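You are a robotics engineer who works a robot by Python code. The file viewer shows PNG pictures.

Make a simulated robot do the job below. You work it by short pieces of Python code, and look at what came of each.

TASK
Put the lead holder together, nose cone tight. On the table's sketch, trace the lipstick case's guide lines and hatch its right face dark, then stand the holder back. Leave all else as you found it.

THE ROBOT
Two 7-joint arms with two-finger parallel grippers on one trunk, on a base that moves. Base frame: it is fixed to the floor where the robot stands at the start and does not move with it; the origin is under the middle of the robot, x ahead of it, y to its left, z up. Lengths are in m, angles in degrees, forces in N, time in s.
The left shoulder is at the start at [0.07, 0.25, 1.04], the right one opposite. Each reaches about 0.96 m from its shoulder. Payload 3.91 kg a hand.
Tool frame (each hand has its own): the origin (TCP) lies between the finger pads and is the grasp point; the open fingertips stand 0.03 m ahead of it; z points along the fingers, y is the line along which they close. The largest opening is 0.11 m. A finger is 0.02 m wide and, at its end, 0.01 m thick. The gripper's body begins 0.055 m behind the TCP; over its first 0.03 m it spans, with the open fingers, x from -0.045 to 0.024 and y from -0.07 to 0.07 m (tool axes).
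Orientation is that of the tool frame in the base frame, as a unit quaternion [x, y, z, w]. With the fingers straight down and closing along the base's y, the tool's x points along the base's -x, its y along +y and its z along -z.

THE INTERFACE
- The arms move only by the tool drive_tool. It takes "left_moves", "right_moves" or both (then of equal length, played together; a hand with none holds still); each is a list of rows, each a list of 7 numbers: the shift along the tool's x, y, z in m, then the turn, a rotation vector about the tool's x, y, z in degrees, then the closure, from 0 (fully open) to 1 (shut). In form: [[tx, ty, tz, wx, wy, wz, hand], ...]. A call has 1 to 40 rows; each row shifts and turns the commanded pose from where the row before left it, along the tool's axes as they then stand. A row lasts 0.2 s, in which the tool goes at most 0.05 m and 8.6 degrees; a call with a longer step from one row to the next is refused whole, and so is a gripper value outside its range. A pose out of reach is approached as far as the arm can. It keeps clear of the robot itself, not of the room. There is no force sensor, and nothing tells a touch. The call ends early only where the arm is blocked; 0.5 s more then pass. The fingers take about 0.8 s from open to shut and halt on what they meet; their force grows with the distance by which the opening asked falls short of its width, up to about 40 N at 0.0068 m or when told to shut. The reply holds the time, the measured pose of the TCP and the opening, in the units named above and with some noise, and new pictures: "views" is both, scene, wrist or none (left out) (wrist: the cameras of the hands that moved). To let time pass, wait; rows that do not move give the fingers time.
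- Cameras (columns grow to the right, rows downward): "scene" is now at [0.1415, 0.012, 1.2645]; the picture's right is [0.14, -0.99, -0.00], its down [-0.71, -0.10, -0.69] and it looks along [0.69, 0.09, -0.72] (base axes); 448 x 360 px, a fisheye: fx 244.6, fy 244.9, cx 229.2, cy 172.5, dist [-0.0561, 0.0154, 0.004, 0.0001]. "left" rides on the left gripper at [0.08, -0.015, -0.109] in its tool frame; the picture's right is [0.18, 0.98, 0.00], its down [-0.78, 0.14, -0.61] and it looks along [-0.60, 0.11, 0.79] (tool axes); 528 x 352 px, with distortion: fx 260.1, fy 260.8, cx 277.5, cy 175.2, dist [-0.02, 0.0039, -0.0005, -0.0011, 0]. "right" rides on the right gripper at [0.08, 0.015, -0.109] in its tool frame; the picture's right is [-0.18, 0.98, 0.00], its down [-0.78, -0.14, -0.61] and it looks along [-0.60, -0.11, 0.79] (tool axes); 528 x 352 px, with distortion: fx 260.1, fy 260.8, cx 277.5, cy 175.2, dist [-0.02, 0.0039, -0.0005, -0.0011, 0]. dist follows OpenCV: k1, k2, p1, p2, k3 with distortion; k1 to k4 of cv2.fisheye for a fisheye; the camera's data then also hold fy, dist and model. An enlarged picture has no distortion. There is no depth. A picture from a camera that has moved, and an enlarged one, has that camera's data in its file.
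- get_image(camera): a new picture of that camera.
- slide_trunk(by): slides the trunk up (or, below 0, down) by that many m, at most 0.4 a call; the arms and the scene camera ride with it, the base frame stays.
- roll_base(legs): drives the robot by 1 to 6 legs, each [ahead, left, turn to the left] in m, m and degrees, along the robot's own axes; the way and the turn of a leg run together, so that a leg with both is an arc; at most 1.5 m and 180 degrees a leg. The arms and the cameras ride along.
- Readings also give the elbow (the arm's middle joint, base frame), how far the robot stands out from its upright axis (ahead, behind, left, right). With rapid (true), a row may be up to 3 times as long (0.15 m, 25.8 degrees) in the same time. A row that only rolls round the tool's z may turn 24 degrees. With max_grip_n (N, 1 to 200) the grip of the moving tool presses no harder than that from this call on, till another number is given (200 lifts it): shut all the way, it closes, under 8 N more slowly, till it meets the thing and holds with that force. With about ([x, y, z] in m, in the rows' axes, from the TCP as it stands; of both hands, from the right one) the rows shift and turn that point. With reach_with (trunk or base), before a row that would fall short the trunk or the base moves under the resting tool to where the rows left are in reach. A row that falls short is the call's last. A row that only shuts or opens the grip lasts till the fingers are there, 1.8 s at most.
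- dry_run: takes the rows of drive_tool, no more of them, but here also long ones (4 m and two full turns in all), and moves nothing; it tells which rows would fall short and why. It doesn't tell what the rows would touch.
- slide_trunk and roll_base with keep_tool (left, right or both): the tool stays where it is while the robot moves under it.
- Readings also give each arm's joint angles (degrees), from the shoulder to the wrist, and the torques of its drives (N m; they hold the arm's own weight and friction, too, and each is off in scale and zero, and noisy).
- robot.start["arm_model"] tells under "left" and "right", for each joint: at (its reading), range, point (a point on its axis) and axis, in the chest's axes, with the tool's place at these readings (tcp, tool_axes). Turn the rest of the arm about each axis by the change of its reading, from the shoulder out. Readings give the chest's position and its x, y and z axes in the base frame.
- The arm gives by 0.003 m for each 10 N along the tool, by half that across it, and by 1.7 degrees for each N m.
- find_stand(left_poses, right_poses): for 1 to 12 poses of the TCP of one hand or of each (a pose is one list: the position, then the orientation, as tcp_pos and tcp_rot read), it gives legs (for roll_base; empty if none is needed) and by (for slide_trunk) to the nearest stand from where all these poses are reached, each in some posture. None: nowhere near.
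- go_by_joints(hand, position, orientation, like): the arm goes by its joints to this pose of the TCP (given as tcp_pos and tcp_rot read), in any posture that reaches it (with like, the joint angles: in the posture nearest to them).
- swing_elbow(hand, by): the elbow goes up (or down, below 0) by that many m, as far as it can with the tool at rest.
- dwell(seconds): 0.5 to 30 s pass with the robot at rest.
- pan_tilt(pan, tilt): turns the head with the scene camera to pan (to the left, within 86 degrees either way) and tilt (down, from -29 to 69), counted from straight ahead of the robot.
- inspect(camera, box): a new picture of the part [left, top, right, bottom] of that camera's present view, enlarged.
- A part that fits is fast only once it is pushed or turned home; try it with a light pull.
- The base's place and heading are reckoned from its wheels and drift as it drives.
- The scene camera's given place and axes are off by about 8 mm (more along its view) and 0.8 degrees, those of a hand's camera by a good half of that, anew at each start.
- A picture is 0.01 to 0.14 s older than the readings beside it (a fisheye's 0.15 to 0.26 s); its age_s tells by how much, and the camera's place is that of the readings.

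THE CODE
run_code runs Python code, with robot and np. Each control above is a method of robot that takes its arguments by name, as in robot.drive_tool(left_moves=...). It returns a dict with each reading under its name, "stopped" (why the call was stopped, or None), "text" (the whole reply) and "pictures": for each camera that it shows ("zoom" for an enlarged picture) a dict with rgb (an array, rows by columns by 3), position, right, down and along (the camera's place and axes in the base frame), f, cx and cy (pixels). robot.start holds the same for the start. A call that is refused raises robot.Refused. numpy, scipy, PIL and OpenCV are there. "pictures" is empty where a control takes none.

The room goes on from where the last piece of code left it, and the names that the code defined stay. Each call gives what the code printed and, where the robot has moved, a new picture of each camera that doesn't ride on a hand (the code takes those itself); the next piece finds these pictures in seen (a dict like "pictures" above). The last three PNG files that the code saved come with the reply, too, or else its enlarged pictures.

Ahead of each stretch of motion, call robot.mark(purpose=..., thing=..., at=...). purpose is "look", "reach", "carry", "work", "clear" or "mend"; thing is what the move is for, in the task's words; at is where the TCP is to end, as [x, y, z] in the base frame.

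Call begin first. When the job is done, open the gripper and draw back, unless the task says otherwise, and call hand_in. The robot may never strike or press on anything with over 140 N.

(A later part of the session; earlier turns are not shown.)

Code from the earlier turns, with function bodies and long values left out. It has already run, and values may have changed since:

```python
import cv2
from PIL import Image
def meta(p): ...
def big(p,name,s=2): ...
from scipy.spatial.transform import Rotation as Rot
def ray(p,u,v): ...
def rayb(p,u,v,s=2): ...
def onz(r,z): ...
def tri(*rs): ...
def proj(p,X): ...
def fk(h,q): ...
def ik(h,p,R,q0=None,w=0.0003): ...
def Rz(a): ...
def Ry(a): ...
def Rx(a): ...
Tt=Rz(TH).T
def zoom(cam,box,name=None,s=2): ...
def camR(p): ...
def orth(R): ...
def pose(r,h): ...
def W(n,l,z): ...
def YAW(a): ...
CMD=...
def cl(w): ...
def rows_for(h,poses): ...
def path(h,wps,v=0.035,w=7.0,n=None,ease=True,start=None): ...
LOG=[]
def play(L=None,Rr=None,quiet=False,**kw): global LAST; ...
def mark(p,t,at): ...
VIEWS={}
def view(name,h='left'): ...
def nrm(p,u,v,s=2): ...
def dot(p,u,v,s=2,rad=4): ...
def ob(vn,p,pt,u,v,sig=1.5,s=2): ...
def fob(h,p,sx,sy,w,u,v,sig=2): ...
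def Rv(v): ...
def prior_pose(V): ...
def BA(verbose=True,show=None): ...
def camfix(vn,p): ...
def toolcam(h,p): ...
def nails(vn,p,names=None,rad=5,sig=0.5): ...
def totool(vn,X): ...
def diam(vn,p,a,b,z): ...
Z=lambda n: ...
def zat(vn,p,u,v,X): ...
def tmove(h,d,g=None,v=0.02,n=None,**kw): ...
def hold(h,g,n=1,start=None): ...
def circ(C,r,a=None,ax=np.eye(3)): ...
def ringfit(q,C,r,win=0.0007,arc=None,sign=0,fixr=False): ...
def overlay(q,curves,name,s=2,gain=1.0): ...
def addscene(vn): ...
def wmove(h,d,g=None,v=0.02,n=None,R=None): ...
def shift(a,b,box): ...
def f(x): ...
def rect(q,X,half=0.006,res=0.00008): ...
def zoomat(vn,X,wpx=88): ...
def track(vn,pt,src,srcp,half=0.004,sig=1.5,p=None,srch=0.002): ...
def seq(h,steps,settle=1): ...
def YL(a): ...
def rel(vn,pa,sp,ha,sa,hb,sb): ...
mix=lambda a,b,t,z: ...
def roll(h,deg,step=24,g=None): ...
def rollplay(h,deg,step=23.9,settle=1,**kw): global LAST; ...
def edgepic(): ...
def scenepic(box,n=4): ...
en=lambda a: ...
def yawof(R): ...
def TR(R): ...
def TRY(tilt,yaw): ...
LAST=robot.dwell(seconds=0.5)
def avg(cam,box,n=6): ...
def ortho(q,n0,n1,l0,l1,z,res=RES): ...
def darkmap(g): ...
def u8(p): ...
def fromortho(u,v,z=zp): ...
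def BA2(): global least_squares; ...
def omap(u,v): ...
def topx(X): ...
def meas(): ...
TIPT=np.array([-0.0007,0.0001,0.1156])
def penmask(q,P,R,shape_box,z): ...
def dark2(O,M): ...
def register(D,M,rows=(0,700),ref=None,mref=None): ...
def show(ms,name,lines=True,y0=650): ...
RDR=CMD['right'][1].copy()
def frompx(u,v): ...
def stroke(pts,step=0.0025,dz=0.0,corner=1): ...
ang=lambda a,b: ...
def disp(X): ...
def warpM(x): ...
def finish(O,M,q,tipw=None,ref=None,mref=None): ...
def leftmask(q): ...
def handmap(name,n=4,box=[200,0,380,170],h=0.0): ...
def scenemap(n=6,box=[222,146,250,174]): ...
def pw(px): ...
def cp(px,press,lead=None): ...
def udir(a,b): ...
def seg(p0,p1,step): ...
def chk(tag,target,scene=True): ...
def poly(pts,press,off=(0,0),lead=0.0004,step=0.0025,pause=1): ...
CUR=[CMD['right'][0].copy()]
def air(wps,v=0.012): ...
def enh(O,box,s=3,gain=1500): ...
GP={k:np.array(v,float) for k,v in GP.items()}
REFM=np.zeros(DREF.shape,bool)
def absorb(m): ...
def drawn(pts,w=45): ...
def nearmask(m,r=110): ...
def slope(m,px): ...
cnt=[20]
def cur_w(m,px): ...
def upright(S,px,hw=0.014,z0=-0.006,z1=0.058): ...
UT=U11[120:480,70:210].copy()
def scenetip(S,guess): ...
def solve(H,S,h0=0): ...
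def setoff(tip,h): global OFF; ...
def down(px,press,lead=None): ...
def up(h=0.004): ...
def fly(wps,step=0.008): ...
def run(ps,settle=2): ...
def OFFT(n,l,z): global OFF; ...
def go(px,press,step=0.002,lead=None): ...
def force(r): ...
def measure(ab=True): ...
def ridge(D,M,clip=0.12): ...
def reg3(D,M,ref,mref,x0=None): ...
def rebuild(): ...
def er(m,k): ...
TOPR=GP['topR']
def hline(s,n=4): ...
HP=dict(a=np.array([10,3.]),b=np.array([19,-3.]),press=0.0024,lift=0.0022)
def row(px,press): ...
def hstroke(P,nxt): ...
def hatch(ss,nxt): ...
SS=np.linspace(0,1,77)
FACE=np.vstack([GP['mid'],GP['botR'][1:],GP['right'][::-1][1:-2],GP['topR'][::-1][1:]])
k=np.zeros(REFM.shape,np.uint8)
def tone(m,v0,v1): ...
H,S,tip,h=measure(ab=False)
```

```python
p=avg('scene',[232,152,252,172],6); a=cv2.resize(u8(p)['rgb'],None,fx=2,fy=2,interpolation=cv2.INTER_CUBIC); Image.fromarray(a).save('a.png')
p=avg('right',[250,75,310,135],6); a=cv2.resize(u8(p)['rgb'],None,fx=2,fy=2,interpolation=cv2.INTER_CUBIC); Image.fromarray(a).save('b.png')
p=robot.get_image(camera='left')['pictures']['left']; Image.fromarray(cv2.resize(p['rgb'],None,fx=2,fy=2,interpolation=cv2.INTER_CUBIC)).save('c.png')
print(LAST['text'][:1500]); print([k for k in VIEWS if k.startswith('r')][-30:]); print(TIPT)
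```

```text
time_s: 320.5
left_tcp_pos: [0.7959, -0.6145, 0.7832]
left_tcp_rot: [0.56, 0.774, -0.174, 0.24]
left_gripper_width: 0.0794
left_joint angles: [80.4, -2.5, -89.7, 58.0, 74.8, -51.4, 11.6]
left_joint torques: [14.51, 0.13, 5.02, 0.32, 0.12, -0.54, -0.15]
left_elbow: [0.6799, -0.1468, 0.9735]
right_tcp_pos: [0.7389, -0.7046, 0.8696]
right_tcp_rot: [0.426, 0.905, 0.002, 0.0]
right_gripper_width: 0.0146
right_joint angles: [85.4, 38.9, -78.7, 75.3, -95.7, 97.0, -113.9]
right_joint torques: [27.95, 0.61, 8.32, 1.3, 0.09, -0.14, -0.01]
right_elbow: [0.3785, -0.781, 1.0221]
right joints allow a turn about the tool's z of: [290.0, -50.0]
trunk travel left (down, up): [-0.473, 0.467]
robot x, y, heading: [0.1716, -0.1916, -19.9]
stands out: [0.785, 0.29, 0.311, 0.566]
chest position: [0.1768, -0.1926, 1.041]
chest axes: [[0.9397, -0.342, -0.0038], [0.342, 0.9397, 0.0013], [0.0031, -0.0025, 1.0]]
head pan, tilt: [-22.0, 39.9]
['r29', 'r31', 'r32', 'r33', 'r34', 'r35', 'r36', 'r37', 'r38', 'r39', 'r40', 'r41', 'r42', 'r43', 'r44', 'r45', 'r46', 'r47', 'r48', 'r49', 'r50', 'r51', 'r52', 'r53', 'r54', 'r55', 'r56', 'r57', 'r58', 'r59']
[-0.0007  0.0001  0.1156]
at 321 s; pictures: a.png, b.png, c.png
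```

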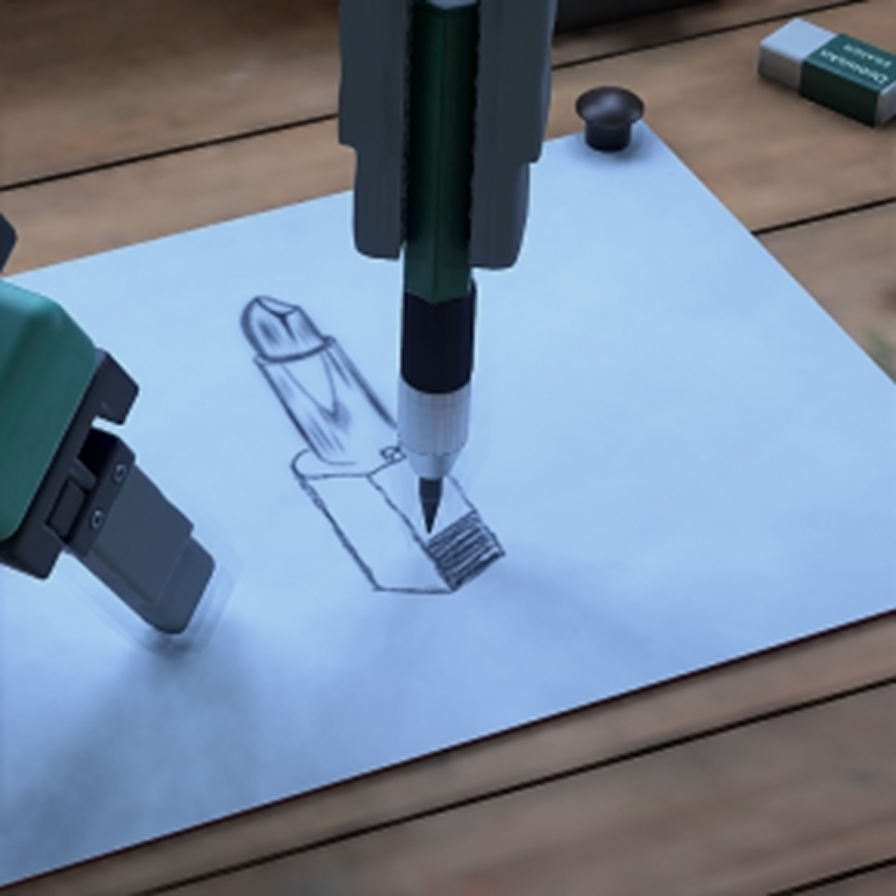

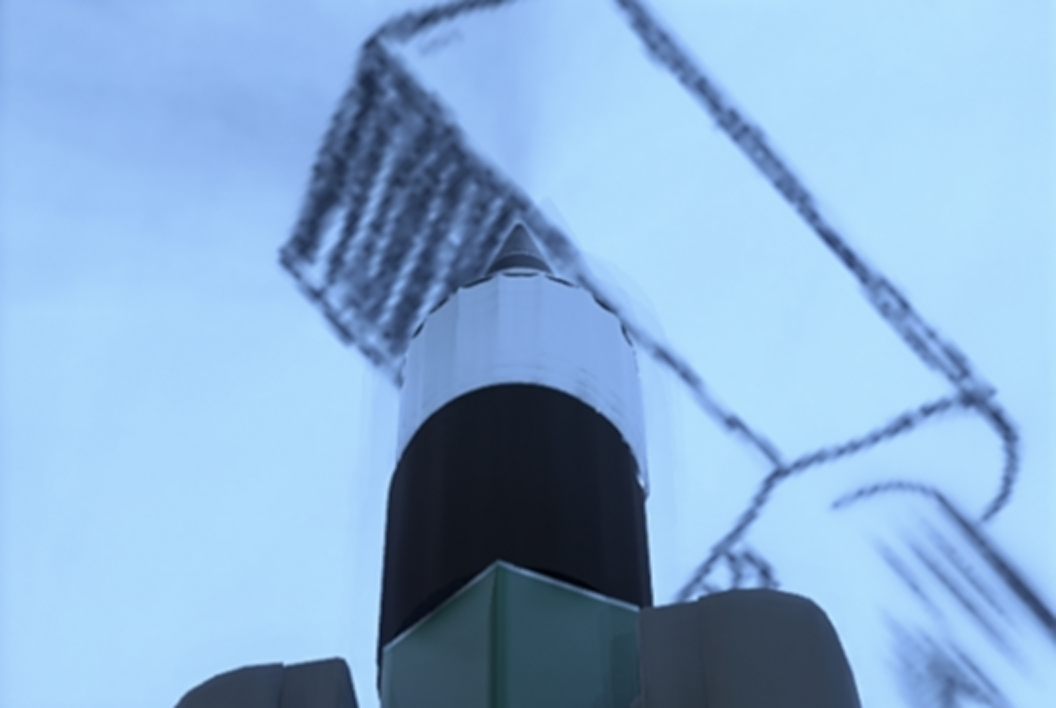

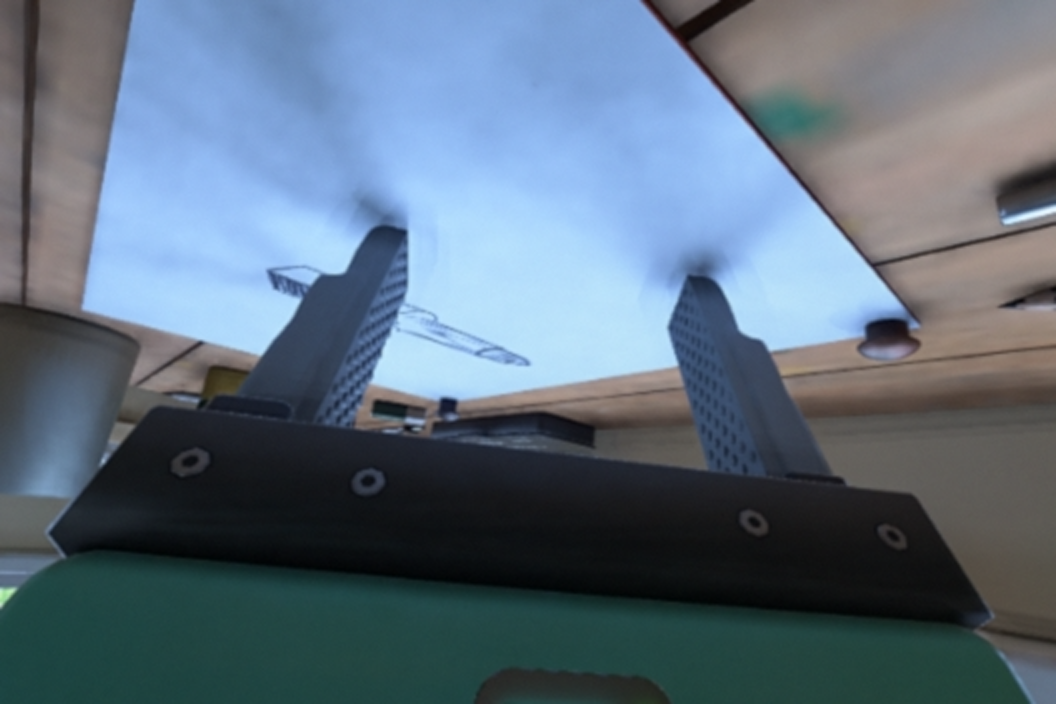

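```python
ks=[k for k in VIEWS if k.startswith('r') and k[1:].isdigit()]
print(ks); print(VIEWS['r59'].keys(), VIEWS['r59']['p']['rgb'].shape)
ims=[]
for k in [ks[0],'r40','r52','r56','r57','r58','r59']:
    im=VIEWS[k]['p']['rgb']; ims.append(cv2.resize(np.clip(im[85:145,260:300],0,255).astype(np.uint8),None,fx=5,fy=5,interpolation=cv2.INTER_CUBIC))
Image.fromarray(np.hstack(ims)).save('a.png')
```

```text
['r1', 'r2', 'r3', 'r4', 'r5', 'r6', 'r7', 'r8', 'r9', 'r10', 'r11', 'r12', 'r13', 'r14', 'r21', 'r22', 'r23', 'r24', 'r25', 'r30', 'r26', 'r27', 'r28', 'r29', 'r31', 'r32', 'r33', 'r34', 'r35', 'r36', 'r37', 'r38', 'r39', 'r40', 'r41', 'r42', 'r43', 'r44', 'r45', 'r46', 'r47', 'r48', 'r49', 'r50', 'r51', 'r52', 'r53', 'r54', 'r55', 'r56', 'r57', 'r58', 'r59']
dict_keys(['p', 'h', 'r', 'cmd']) (352, 528, 3)
at 321 s; pictures: a.png
```

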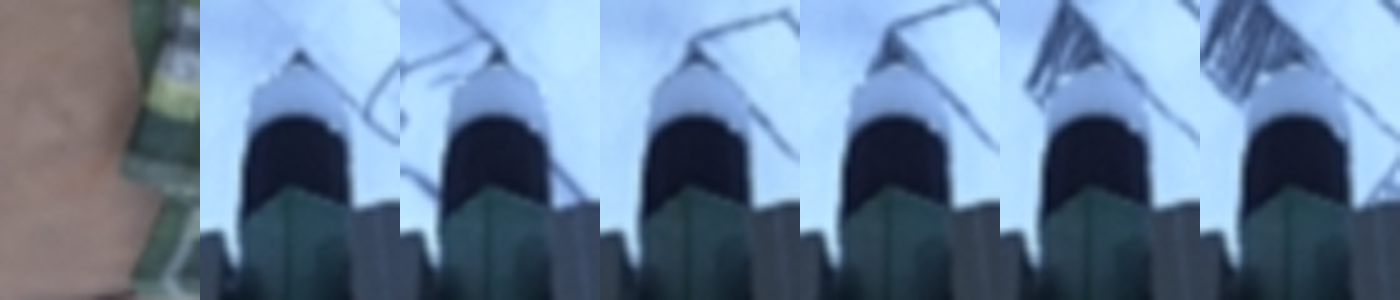

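```python
print(UT.shape)
U,X,eh=upright(S,tip); print(U.shape)
cands=[k for k,v in globals().items() if isinstance(v,np.ndarray) and v.ndim==3 and v.shape[:2]==U.shape[:2]]; print(cands)
ms=[k for k,v in globals().items() if isinstance(v,dict) and 'O' in v and 'q' in v]; print(ms)
ims=[U]+[globals()[k] for k in cands if k!='U']
pad=np.zeros((U.shape[0],UT.shape[1],3),np.float32); pad[-UT.shape[0]:]=UT; ims.append(pad)
Image.fromarray(cv2.resize(np.clip(np.hstack(ims)*1.3,0,255).astype(np.uint8),None,fx=1.5,fy=1.5,interpolation=cv2.INTER_CUBIC)).save('a.png')
```

```text
(360, 140, 3)
(640, 280, 3)
['U11', 'U']
['H6', 'S6', 'H7', 'S7', 'H8', 'S8', 'H9', 'S9', 'H10', 'S10', 'H', 'S', 'h8', 's8', 'Hc']
at 321 s; pictures: a.png
```

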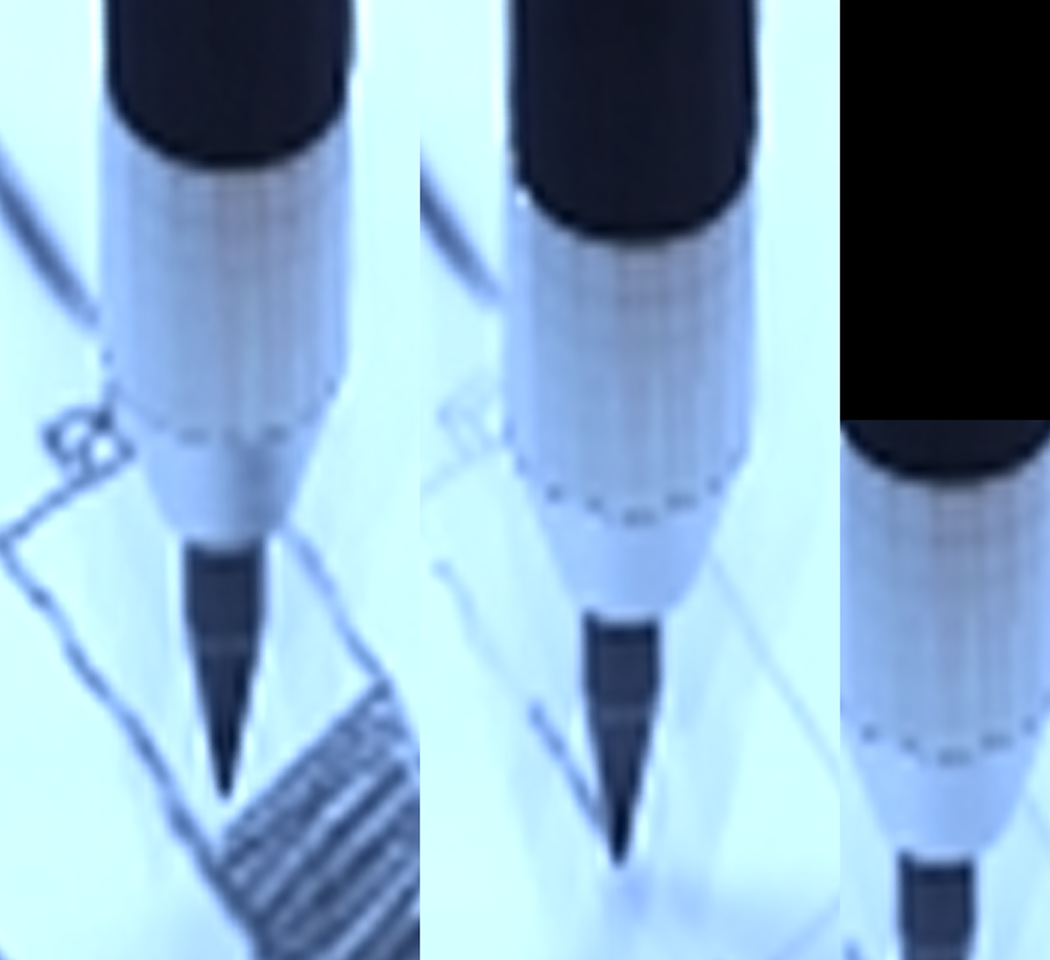

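```python
for i in range(2):
    H,S,tip,h=measure(ab=False)
show([H,S],'a.png',True,600)
for hh,P_,R_,r_ in LOG[-8:]: print((Tt@P_).round(4),(Tt@(np.array(r_['right_tcp_pos'])-P_)*1000).round(1),r_['right_joint angles'],r_['chest position'],r_['head pan, tilt'] if 'head pan, tilt' in r_ else '')
print(S['q']['position'],S['q']['along'])
```

```text
reg [ 12.45 -19.9   -0.21] 0.934 [  4.9  -31.59  -0.18] 0.961 tip [ 416.9 1157.7] h 4.61 0.97 [14.3  4.5] F (np.float64(0.4), np.float64(0.1))
reg [ 12.45 -19.84  -0.21] 0.934 [  4.9  -31.59  -0.18] 0.961 tip [ 416.9 1157.7] h 4.61 0.97 [14.3  4.5] F (np.float64(0.4), np.float64(0.1))
[ 0.9207 -0.4021  0.8703] [-1.3 -0.9 -0.2] [85.5, 40.9, -78.8, 79.8, -95.1, 97.4, -111.3] [0.1758, -0.1931, 1.0376] [-22.0, 39.9]
[ 0.9231 -0.4023  0.87  ] [-1.7 -1.9 -1.7] [86.3, 40.8, -80.0, 78.9, -94.3, 96.8, -111.9] [0.1752, -0.1934, 1.0367] [-22.0, 39.9]
[ 0.9255 -0.4022  0.87  ] [-1.2 -1.5 -0.9] [86.1, 40.5, -79.6, 78.4, -94.6, 97.0, -112.2] [0.1752, -0.1934, 1.0367] [-22.0, 39.9]
[ 0.928  -0.4021  0.87  ] [-1.  -1.1 -1. ] [86.0, 40.2, -79.2, 77.8, -94.9, 97.2, -112.6] [0.1751, -0.1934, 1.0367] [-22.0, 39.9]
[ 0.9304 -0.402   0.87  ] [-2.1 -3.4 -0.6] [85.9, 39.9, -78.9, 77.1, -95.1, 97.4, -112.9] [0.1752, -0.1933, 1.0367] [-22.0, 39.9]
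[ 0.9328 -0.4019  0.87  ] [-1.8 -1.8  0.6] [85.7, 39.5, -79.2, 76.5, -95.2, 96.9, -113.1] [0.1768, -0.1926, 1.041] [-22.0, 39.9]
[ 0.9353 -0.4018  0.87  ] [-1.  -2.2  0.6] [85.6, 39.2, -79.0, 75.7, -95.5, 97.0, -113.6] [0.1768, -0.1925, 1.041] [-22.0, 39.9]
[ 0.9377 -0.4017  0.87  ] [-0.2 -2.8 -0.4] [85.4, 38.9, -78.7, 75.3, -95.7, 97.0, -113.9] [0.1768, -0.1926, 1.041] [-22.0, 39.9]
[ 0.2988 -0.2754  1.2677] [ 0.5736 -0.4931 -0.6541]
at 321 s; pictures: a.png
```

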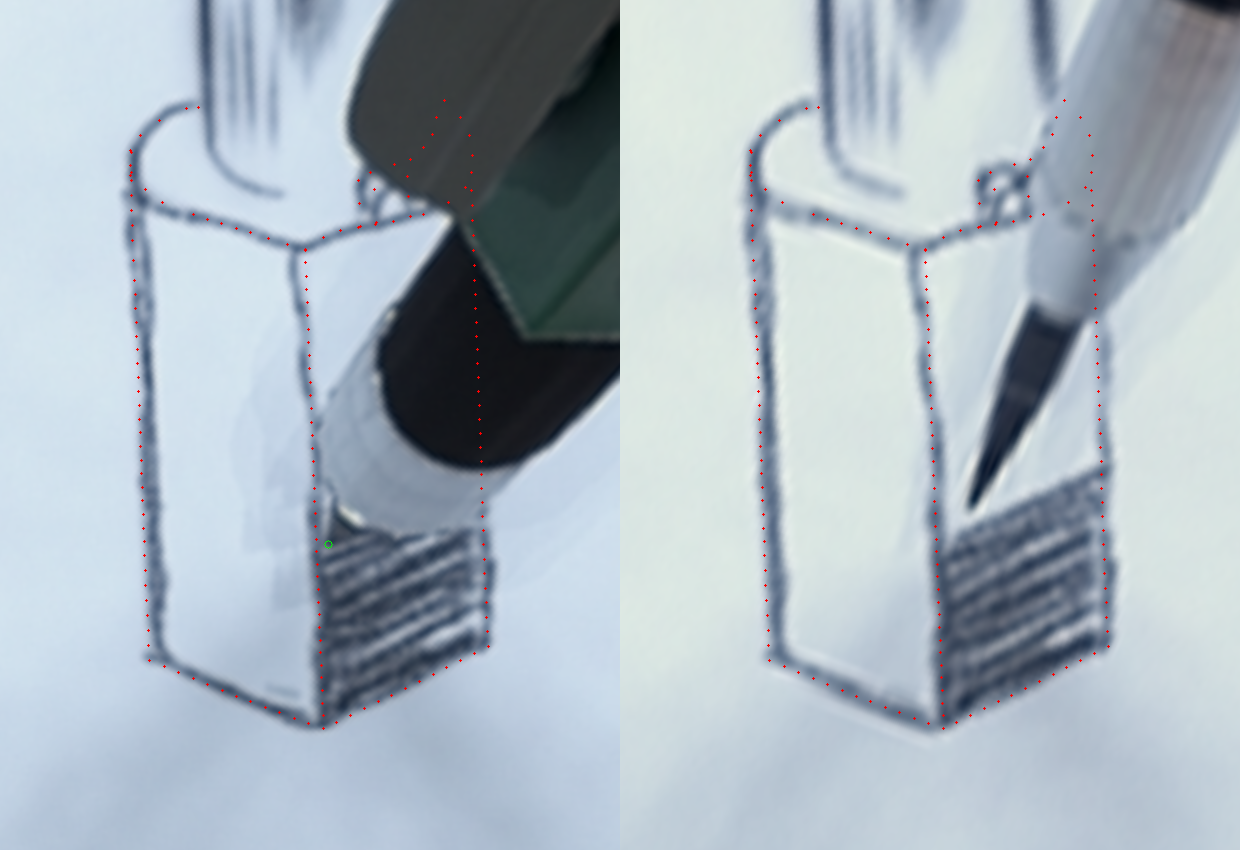

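```python
idx=[i for i,l in enumerate(LOG) if l[0]=='left'][-6:]
for i in idx+list(range(len(LOG)-40,len(LOG),4))+[len(LOG)-4,len(LOG)-3,len(LOG)-2,len(LOG)-1]:
    hh,P_,R_,r_=LOG[i]; print(i,hh,r_['time_s'],(Tt@np.array(r_['left_tcp_pos'])).round(4),r_['left_joint torques'],r_['chest position'][2])
print(Tt@CMD['left'][0])
```

```text
56 left 141.8 [ 0.994  -0.2942  0.795 ] [19.4, -1.07, 7.59, 1.8, -0.33, 0.34, -0.02] 1.0418
58 left 143.4 [ 0.9927 -0.2947  0.7832] [18.11, -0.77, 7.01, 0.25, -0.2, 0.07, -0.1] 1.0377
59 left 143.9 [ 0.9929 -0.2946  0.7831] [17.41, -0.75, 6.4, -0.31, -0.27, -0.01, -0.09] 1.0377
60 left 144.7 [ 0.9929 -0.2944  0.783 ] [15.96, 0.06, 5.21, 0.25, -0.23, -0.36, -0.05] 1.0377
61 left 146.1 [ 0.9778 -0.2971  0.7836] [16.35, -2.13, 5.47, 1.68, 0.41, -0.27, -0.09] 1.0377
62 left 150.9 [ 0.9604 -0.2988  0.7837] [14.14, -1.17, 4.89, 0.89, 0.22, -0.46, -0.12] 1.0378
73 right 178.8 [ 0.9593 -0.2999  0.7832] [14.89, 0.03, 4.88, -0.04, -0.13, -0.49, 0.02] 1.0374
77 right 186.2 [ 0.9594 -0.3002  0.7832] [14.77, -0.15, 5.0, -0.16, -0.09, -0.59, -0.07] 1.0374
81 right 192.0 [ 0.9597 -0.2997  0.7832] [14.44, -0.67, 4.88, 0.06, 0.0, -0.48, -0.1] 1.0376
85 right 201.8 [ 0.9596 -0.2998  0.7832] [14.61, -0.21, 4.9, 0.08, -0.09, -0.5, -0.06] 1.0376
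89 right 213.0 [ 0.9594 -0.2999  0.7832] [14.67, -0.16, 4.87, 0.25, -0.05, -0.47, 0.0] 1.0376
93 right 227.3 [ 0.9591 -0.2999  0.7832] [15.07, -0.19, 5.15, -0.89, -0.2, -0.4, -0.02] 1.0376
97 right 237.7 [ 0.9591 -0.3     0.7832] [14.61, -0.21, 4.99, -0.61, -0.15, -0.51, -0.08] 1.0376
101 right 247.1 [ 0.9597 -0.2998  0.7832] [14.7, -0.51, 4.95, -0.16, -0.02, -0.49, -0.14] 1.0376
105 right 261.9 [ 0.9593 -0.3001  0.7832] [14.77, 0.21, 4.93, -0.29, -0.09, -0.49, -0.05] 1.0376
109 right 295.5 [ 0.9596 -0.3     0.7832] [14.62, 0.02, 4.98, 0.29, 0.03, -0.55, -0.1] 1.0367
109 right 295.5 [ 0.9596 -0.3     0.7832] [14.62, 0.02, 4.98, 0.29, 0.03, -0.55, -0.1] 1.0367
110 right 303.8 [ 0.9596 -0.3001  0.7832] [14.93, -0.22, 4.97, 0.1, 0.13, -0.52, -0.11] 1.041
111 right 312.1 [ 0.9596 -0.3001  0.7832] [14.64, -0.3, 4.91, 0.09, 0.09, -0.53, -0.13] 1.041
112 right 320.5 [ 0.9597 -0.3002  0.7832] [14.51, 0.13, 5.02, 0.32, 0.12, -0.54, -0.15] 1.041
[ 0.9575 -0.3014  0.7786]
at 321 s; pictures: none, as the robot has not moved
```

```python
def hback(P,prev):
    a,b,pr,lf=HP['a'],HP['b'],HP['press'],HP['lift']; n=len(P)-1; ps=[]
    if prev is not None: ps+=[row(prev[-1]+b-[14,-4],-lf),row((prev[-1]+P[0])/2-[25,0],-lf-0.0005),row(P[0]+a,-lf+0.001)]
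    ps+=[row(P[0]+a,pr),row(P[0]+a+(b-a)*0.6,pr)]+[row(P[i]+b,pr+HP['tilt']*i/n) for i in range(1,n+1)]+[row(P[-1]+b,pr+HP['tilt'])]
    return ps
PREV=[None]
def hatch2(lines,lift=True):
    for i in range(0,len(lines),4):
        ps=[]
        for P in lines[i:i+4]: ps+=hback(P,PREV[0]); PREV[0]=P
        r=play(None,ps,quiet=True); print(r['time_s'],'F',force(r),'chest',r['chest position'][2],(Tt@(np.array(r['right_tcp_pos'])-CMD['right'][0])*1000).round(1))
    return r
HP.update(press=0.0035,tilt=0.0003,lift=0.0015,b=np.array([25,-4.]))
r=hatch2([hline(s) for s in SS[28:36]])
H,S,tip,h=measure(ab=False); show([H,S],'a.png',False,800)
```

```text
328.2 F (np.float64(8.0), np.float64(7.0)) chest 1.04 [-1.1 -2.5  3.7]
336.3 F (np.float64(6.4), np.float64(8.2)) chest 1.04 [-0.4 -1.9  1.5]
reg [ 16.73 -20.52  -0.43] 0.93 [  6.52 -32.97  -0.29] 0.958 tip [ 577.6 1022.3] h -2.53 0.95 [-23.3  -8.3] F (np.float64(6.4), np.float64(8.2))
at 336 s; pictures: scene, a.png
```

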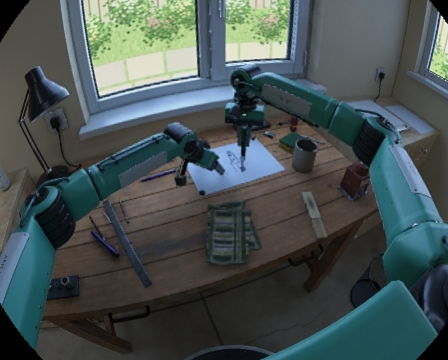

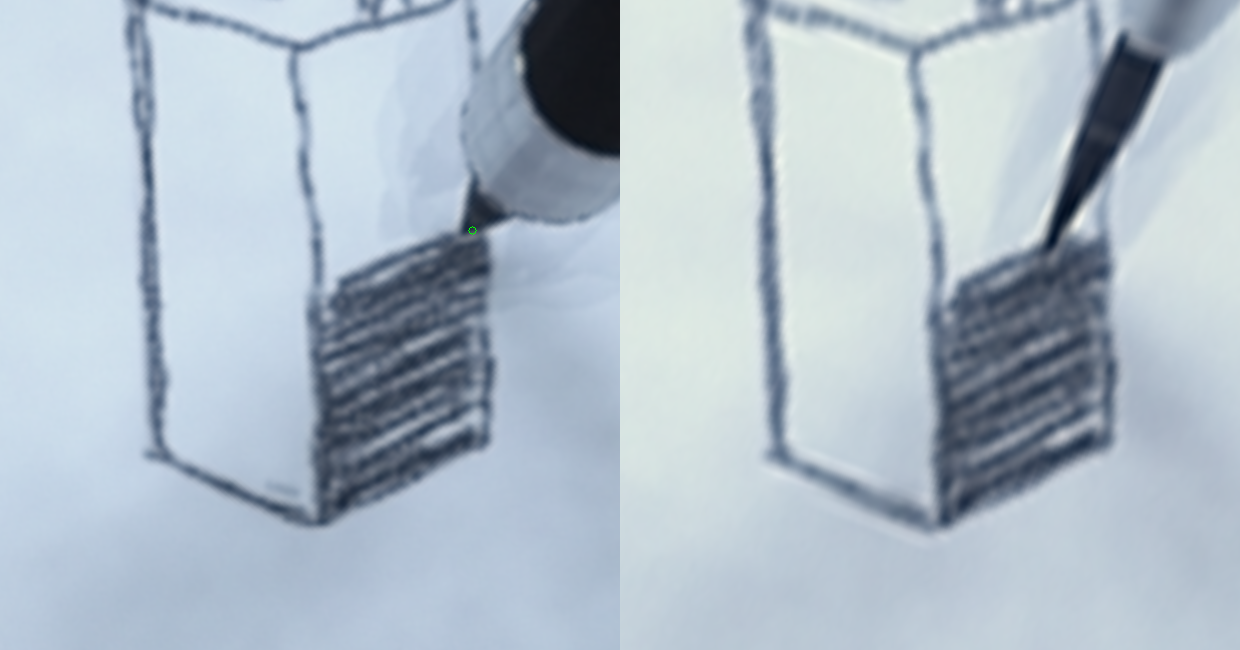

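```python
HP.update(press=0.0029,tilt=0.0003,lift=0.0018,a=np.array([3,3.]),b=np.array([24,-4.]))
r=hatch2([hline(s) for s in SS[36:52]])
H,S,tip,h=measure(ab=False); show([H,S],'a.png',False,700)
```

```text
344.4 F (np.float64(5.0), np.float64(6.0)) chest 1.0399 [-0.2 -1.   2. ]
352.6 F (np.float64(7.5), np.float64(10.5)) chest 1.037 [-0.2  0.   2.8]
360.7 F (np.float64(9.6), np.float64(9.6)) chest 1.0371 [ 1.1 -0.5  2.9]
368.8 F (np.float64(9.3), np.float64(10.6)) chest 1.037 [ 0.2 -2.1  2.2]
reg [ 14.76 -13.25  -0.27] 0.933 [  4.96 -28.52  -0.16] 0.956 tip [577.  924.5] h -1.8 0.94 [-25.7  -9. ] F (np.float64(9.3), np.float64(10.6))
at 369 s; pictures: scene, a.png
```

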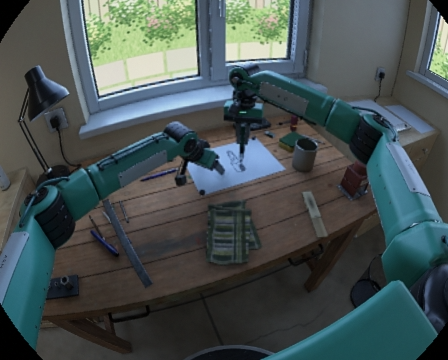

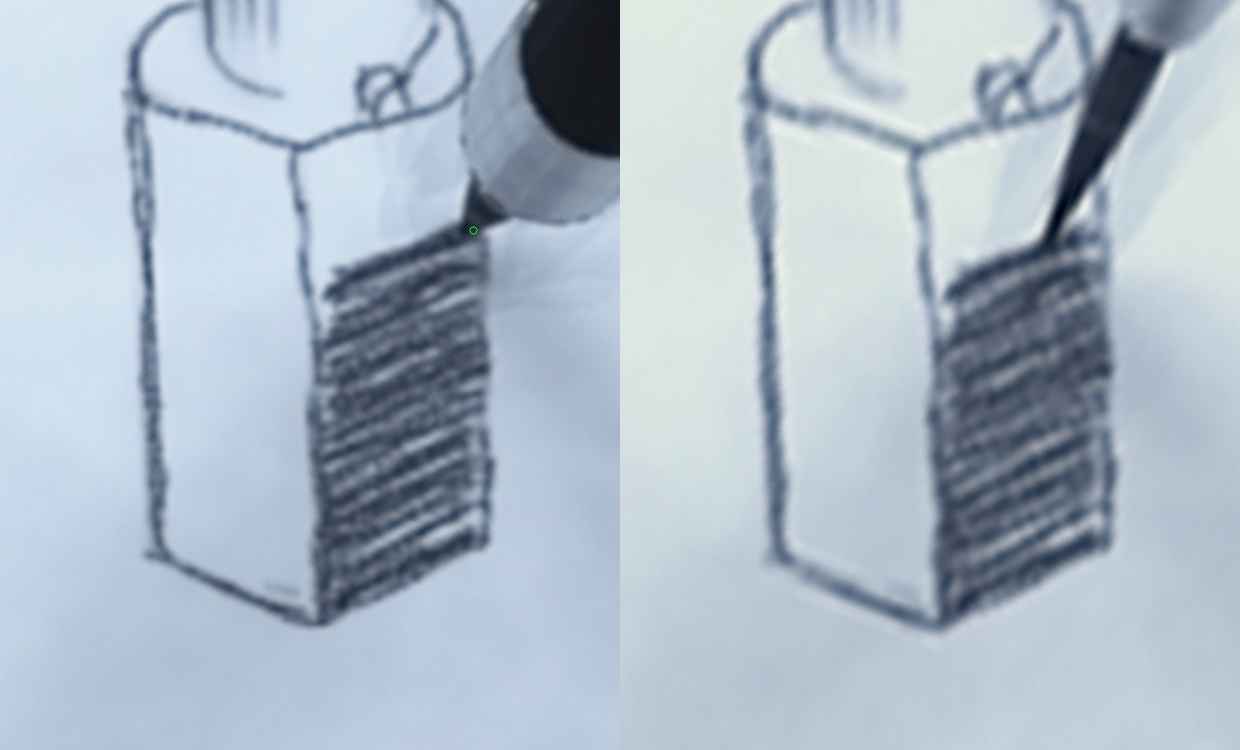

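```python
HP.update(dz=0.0012,Ft=6.0,a=np.array([4,3.]),b=np.array([24,-4.]))
def hback(P,prev):
    a,b=HP['a'],HP['b']; pr=HP['press']-HP['dz']; lf=HP['lift']+HP['dz']; n=len(P)-1; ps=[]
    if prev is not None:
        q=prev[-1]+b-[14,-4]; ps+=[row(q,-lf),row(q*0.12+(P[0]+a)*0.88,-lf-0.0005),row(P[0]+a,-lf+0.001)]
    ps+=[row(P[0]+a,pr),row(P[0]+a+(b-a)*0.6,pr)]+[row(P[i]+b,pr+HP['tilt']*i/n) for i in range(1,n+1)]+[row(P[-1]+b,pr+HP['tilt'])]
    return ps
def hatch2(lines,k=4):
    for i in range(0,len(lines),k):
        ps=[]
        for P in lines[i:i+k]: ps+=hback(P,PREV[0]); PREV[0]=P
        r=play(None,ps,quiet=True); F=np.mean(force(r)); HP['dz']+=np.clip((F-HP['Ft'])/3.5*0.7,-0.7,1.2)*0.001
        print(r['time_s'],'F',round(F,1),'dz',round(HP['dz']*1000,2),'chest',r['chest position'][2])
    return r
r=hatch2([hline(s) for s in SS[52:64]])
H,S,tip,h=measure(ab=False); show([H,S],'a.png',False,700)
```

```text
377.1 F 8.8 dz 1.76 chest 1.037
385.4 F 6.8 dz 1.92 chest 1.037
393.5 F 8.1 dz 2.35 chest 1.037
reg [ 27.22 -29.11  -0.2 ] 0.94 [  7.48 -31.39  -0.18] 0.939 tip [553.5 835.4] h -1.72 0.93 [-19.1  -6.5] F (np.float64(8.1), np.float64(8.2))
at 394 s; pictures: scene, a.png
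```

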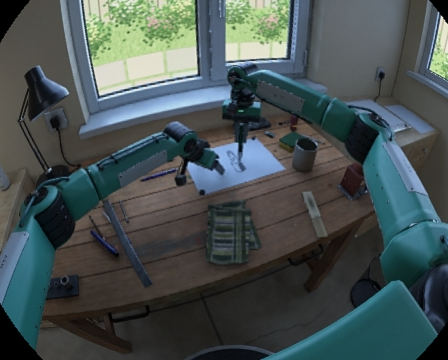

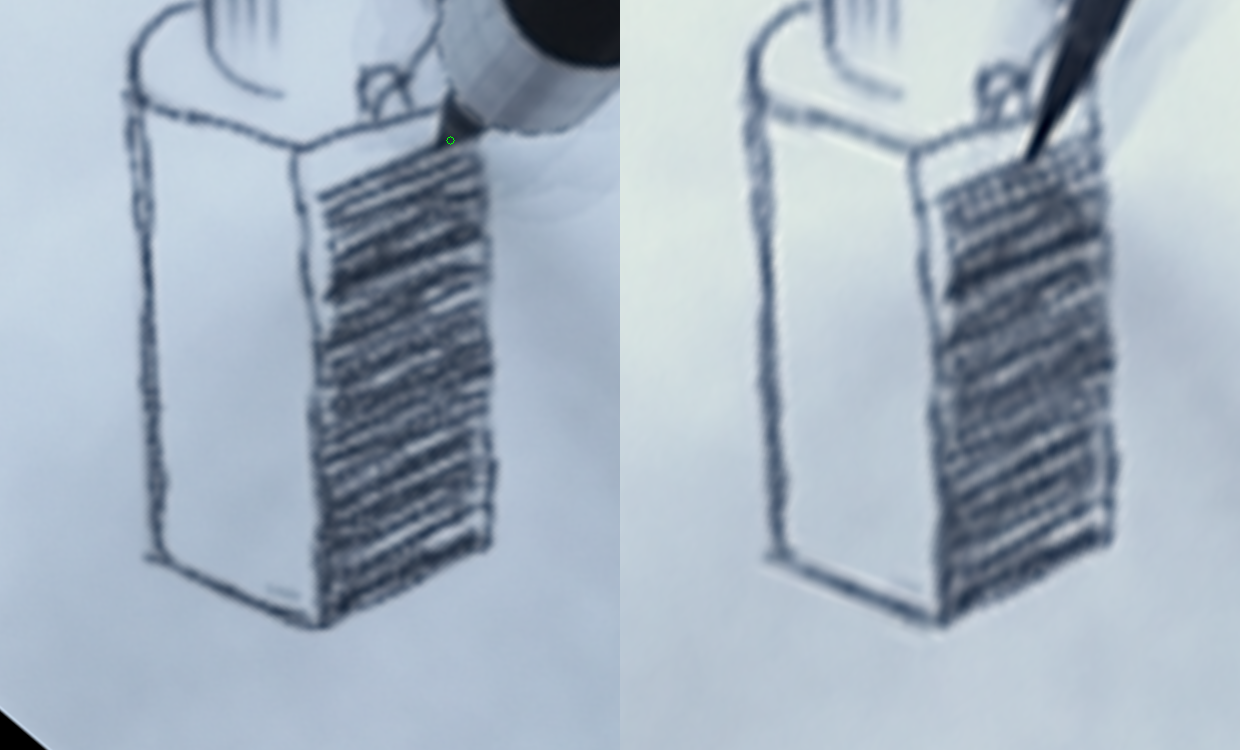

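```python
for hh,P_,R_,r_ in LOG[-11:]: print((Tt@P_).round(4),(Tt@(np.array(r_['right_tcp_pos'])-P_)*1000).round(1),np.degrees(Tt@Rot.from_matrix(pose(r_,'right')[1]@R_.T).as_rotvec()).round(2),r_['right_joint angles'],r_['right_joint torques'][:4])
```

```text
[ 0.9353 -0.4018  0.87  ] [-1.  -2.2  0.6] [ 0.12  0.1  -0.27] [85.6, 39.2, -79.0, 75.7, -95.5, 97.0, -113.6] [27.72, 0.45, 8.67, 1.41]
[ 0.9377 -0.4017  0.87  ] [-0.2 -2.8 -0.4] [ 0.23 -0.02 -0.11] [85.4, 38.9, -78.7, 75.3, -95.7, 97.0, -113.9] [27.95, 0.61, 8.32, 1.3]
[ 0.9473 -0.4192  0.865 ] [-1.1 -2.5  3.7] [ 0.82  0.16 -0.01] [85.2, 39.0, -78.3, 71.9, -95.6, 96.6, -117.5] [23.0, 2.37, 5.9, 0.24]
[ 0.9496 -0.4191  0.865 ] [-0.4 -1.9  1.5] [ 0.81  0.05 -0.01] [85.1, 38.7, -78.1, 71.4, -95.8, 96.6, -117.7] [24.26, 2.44, 5.45, 0.25]
[ 0.9519 -0.4189  0.8656] [-0.2 -1.   2. ] [ 0.7   0.17 -0.01] [85.1, 38.3, -78.0, 70.7, -96.1, 96.8, -117.9] [25.4, 1.7, 6.12, 0.84]
[ 0.9543 -0.4188  0.8656] [-0.2  0.   2.8] [ 1.28  0.12 -0.01] [86.1, 38.0, -79.3, 69.7, -94.8, 96.1, -118.4] [23.74, 3.2, 4.59, -0.13]
[ 0.9566 -0.4187  0.8656] [ 1.1 -0.5  2.9] [ 0.94  0.27 -0.01] [86.0, 37.5, -79.2, 68.9, -95.1, 96.2, -118.8] [22.46, 2.87, 4.84, -0.52]
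[ 0.959  -0.4186  0.8656] [ 0.2 -2.1  2.2] [ 1.16  0.13 -0.11] [85.9, 37.5, -79.0, 68.6, -95.4, 96.2, -119.1] [22.7, 2.03, 4.48, 0.16]
[ 0.9614 -0.4185  0.8668] [ 0.9 -0.3  1.4] [1.16 0.13 0.09] [85.9, 36.9, -78.8, 67.7, -95.4, 96.2, -119.6] [23.6, 3.22, 4.82, -0.6]
[ 0.9638 -0.4184  0.8674] [ 0.7 -0.6  0.4] [ 0.71  0.28 -0.11] [86.0, 36.4, -78.9, 66.8, -95.8, 96.5, -119.8] [25.34, 1.79, 5.34, 0.6]
[ 0.9663 -0.4183  0.8676] [ 2.9 -1.   0.8] [ 0.94  0.26 -0.11] [86.0, 35.9, -78.7, 65.8, -95.8, 96.4, -120.3] [23.98, 2.85, 5.12, -0.46]
at 394 s; pictures: none, as the robot has not moved
```

```python
HP.update(a=np.array([-8,40.]),b=np.array([17,30.]),dz=0.0021,Ft=7.0)
PREV[0]=PREV[0]+np.array([7,-34.])   # keep the lift-off point where the pen now stands
r=hatch2([hline(s) for s in SS[70:74]])
H,S,tip,h=measure(ab=False); show([H,S],'a.png',True,700)
```

```text
401.7 F 7.4 dz 2.17 chest 1.037
reg [ 19.89 -25.48  -0.34] 0.938 [  8.58 -30.15  -0.23] 0.958 tip [558.6 799.5] h -1.75 0.95 [-14.5  -4.8] F (np.float64(6.8), np.float64(7.9))
at 402 s; pictures: scene, a.png
```

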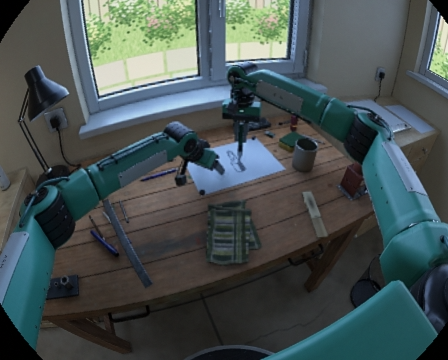

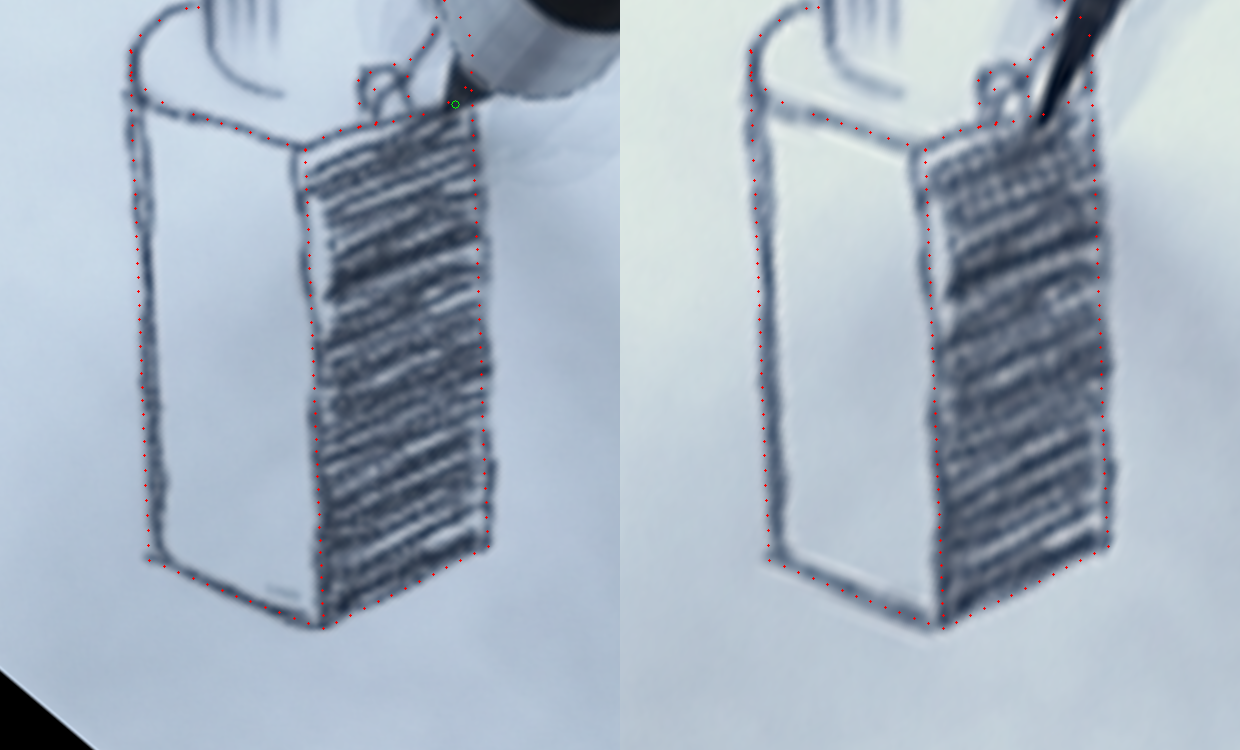

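```python
def xline(v,n=4):
    ua=np.interp(v,GP['mid'][:,1],GP['mid'][:,0])+3; ub=np.interp(v,GP['right'][:,1],GP['right'][:,0])-1
    if v<857: ua=max(ua,np.interp(v-7,TOPR[::-1,1],TOPR[::-1,0]))
    if v>1240: ub=min(ub,np.interp(v+7,GP['botR'][::-1,1],GP['botR'][::-1,0]))
    m=max(1,int(np.ceil((ub-ua)/43))); return np.stack([np.linspace(ua,ub,m+1),np.full(m+1,float(v))],1)
def setHP(a=None,b=None):
    if b is not None: PREV[0]=PREV[0]+HP['b']-np.array(b,float); HP['b']=np.array(b,float)
    if a is not None: HP['a']=np.array(a,float)
def handtip():
    cnt[0]+=1; H=handmap('r%d'%cnt[0],n=2); return H,H['tip']
setHP((-8,45),(17,40))
r=hatch2([hline(SS[75]),hline(SS[76])])
H,t=handtip(); print(t,H['score'],hline(1)[-1])
setHP((-8,46),(17,46))
r=hatch2([xline(v) for v in (840,846,852,858)])
H,t=handtip(); print(t,H['score'],xline(858)[-1]); S=scenemap(2); show([H,S],'a.png',True,700)
```

```text
405.7 F 6.0 dz 1.97 chest 1.037
[543.2431 794.5454] 0.937 [570.3333 781.5833]
413.9 F 11.0 dz 2.77 chest 1.037
[539.1032 847.3074] 0.94 [572.2667 858.    ]
at 414 s; pictures: scene, a.png
```

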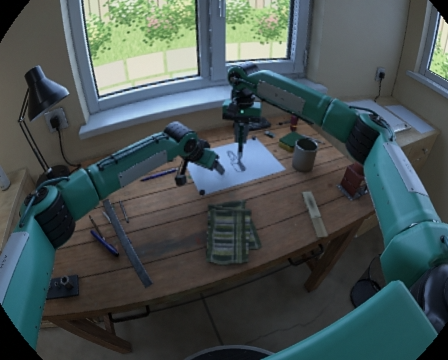

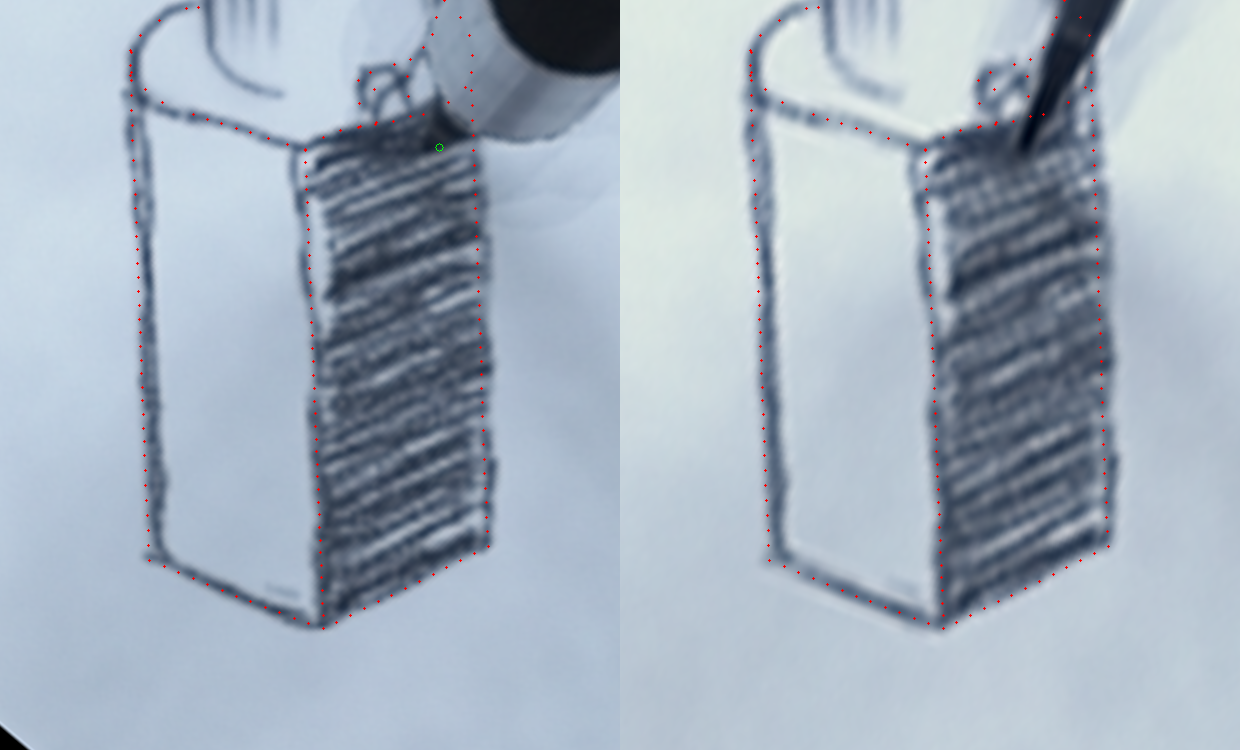

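```python
def xline(v):
    ua=np.interp(v,GP['mid'][:,1],GP['mid'][:,0])+3; ub=np.interp(v,GP['right'][:,1],GP['right'][:,0])-1
    if v>1240: ub=min(ub,np.interp(v+7,GP['botR'][::-1,1],GP['botR'][::-1,0]))
    m=max(1,int(np.ceil((ub-ua)/58))); return np.stack([np.linspace(ua,ub,m+1),np.full(m+1,float(v))],1)
def xcall(vs,adapt=True):
    ps=[]
    for v in vs: P=xline(v); ps+=hback(P,PREV[0]); PREV[0]=P
    r=play(None,ps+[ps[-1]],quiet=True); F=np.mean(force(r)); HP['dz']+=np.clip((F-HP['Ft'])/3.5*0.6,-0.6,1.0)*0.001
    H,t=handtip(); e=t-P[-1]
    print(r['time_s'],'v',vs[-1],'F',round(F,1),'dz',round(HP['dz']*1000,2),'chest',r['chest position'][2],'end err',e.round(1),H['score'],HP['a'],HP['b'])
    if adapt and H['score']>0.8:
        dv=np.clip(-e[1]*0.5,-4,4); du=np.clip(-e[0]*0.5,-6,5); setHP(HP['a']+[0,dv],HP['b']+[du,dv])
    return H
HP['dz']=0.0025; setHP((-10,52),(19,52))
VS=list(np.arange(862,1322,6.0))
for i in (0,4,8): H=xcall(VS[i:i+4])
S=scenemap(2); show([H,S],'a.png',True,700)
```

```text
421.3 v 880.0 F 10.4 dz 3.09 chest 1.037 end err [-15.6   7.1] 0.753 [-10.  52.] [19. 52.]
428.8 v 904.0 F 7.8 dz 3.24 chest 1.0358 end err [ -1.5 -10.5] 0.688 [-10.  52.] [19. 52.]
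436.3 v 928.0 F 6.2 dz 3.11 chest 1.0358 end err [  7.9 -35.9] 0.395 [-10.  52.] [19. 52.]
at 436 s; pictures: scene, a.png
```

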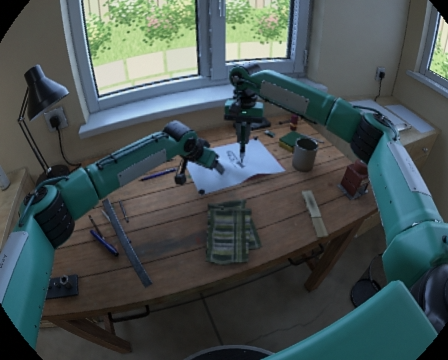

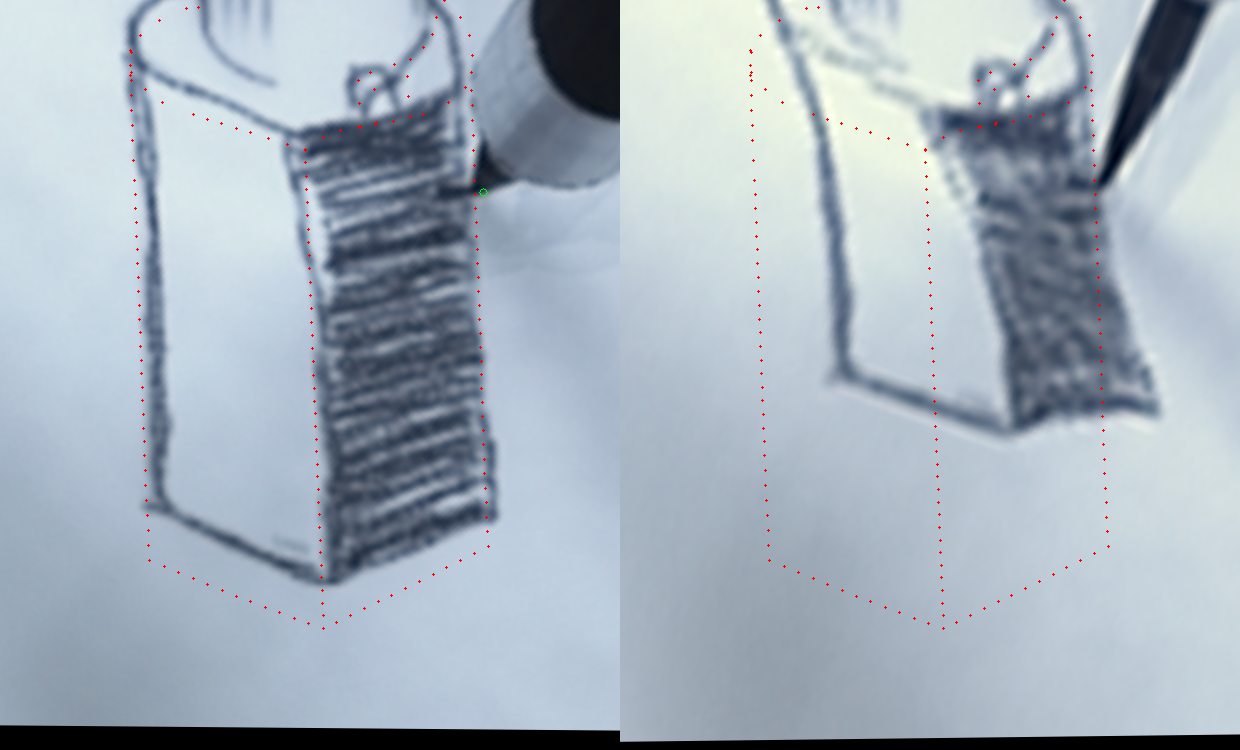

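```python
p=avg('scene',[180,125,295,205],3); Image.fromarray(cv2.resize(u8(p)['rgb'],None,fx=2,fy=2,interpolation=cv2.INTER_CUBIC)).save('a.png')
p=robot.get_image(camera='right')['pictures']['right']; Image.fromarray(cv2.resize(p['rgb'],None,fx=2,fy=2,interpolation=cv2.INTER_CUBIC)).save('b.png')
p=robot.get_image(camera='left')['pictures']['left']; Image.fromarray(cv2.resize(p['rgb'],None,fx=2,fy=2,interpolation=cv2.INTER_CUBIC)).save('c.png')
for hh,P_,R_,r_ in LOG[-7:]: print((Tt@P_).round(4),(Tt@(np.array(r_['right_tcp_pos'])-P_)*1000).round(1),np.degrees(Tt@Rot.from_matrix(pose(r_,'right')[1]@R_.T).as_rotvec()).round(2),r_['right_joint angles'],r_['right_joint torques'],r_['left_joint torques'][:3])
print(H['x'],S['x'])
```

```text
[ 0.9663 -0.4183  0.8676] [ 2.9 -1.   0.8] [ 0.94  0.26 -0.11] [86.0, 35.9, -78.7, 65.8, -95.8, 96.4, -120.3] [23.98, 2.85, 5.12, -0.46, -1.06, 0.06, -0.07] [14.94, 0.28, 4.73]
[ 0.9696 -0.4174  0.8677] [ 2.9 -1.6 -0.1] [ 0.72  0.4  -0.11] [86.1, 35.2, -78.8, 64.6, -96.0, 96.5, -120.9] [25.02, 1.19, 5.14, 0.15, -0.84, -0.2, -0.09] [14.83, 0.14, 4.86]
[ 0.9708 -0.4173  0.8678] [ 1.8 -0.3 -0.3] [ 0.73  0.51 -0.01] [86.1, 35.0, -78.8, 64.2, -96.0, 96.6, -121.1] [26.39, 2.94, 5.42, -0.05, -1.1, -0.2, -0.04] [15.09, 0.02, 4.65]
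[ 0.9626 -0.4176  0.8676] [ 3.4 -0.9 -0.1] [ 1.14 -0.1  -0.11] [85.8, 36.3, -78.5, 66.7, -95.9, 96.2, -119.9] [23.07, 2.54, 3.64, -0.02, -1.07, 0.47, 0.04] [14.98, 0.85, 4.67]
[ 0.9598 -0.4179  0.8681] [ 1.8 -0.5 -0.7] [ 1.02 -0.2  -0.01] [85.6, 37.0, -78.3, 68.0, -96.0, 96.1, -119.4] [23.15, 3.08, 3.94, -0.26, -0.98, 0.69, -0.02] [15.08, -0.18, 5.09]
[ 0.9574 -0.418   0.8687] [ 2.4 -1.3 -0.5] [ 0.9  -0.19 -0.01] [86.6, 37.4, -79.9, 68.6, -94.9, 95.8, -118.9] [24.3, 2.43, 5.12, 0.18, -0.77, 0.41, 0.0] [14.89, -0.34, 4.93]
[ 0.955  -0.4181  0.8689] [ 3.5 -0.6 -1.1] [ 0.68 -0.06 -0.11] [86.5, 37.6, -79.7, 69.3, -95.1, 96.0, -118.5] [25.5, 1.61, 5.61, 0.67, -0.56, 0.38, -0.04] [14.64, -0.3, 4.76]
[-7.77 22.04 -0.48] [-26.41  11.9    0.68]
at 436 s; pictures: a.png, b.png, c.png
```

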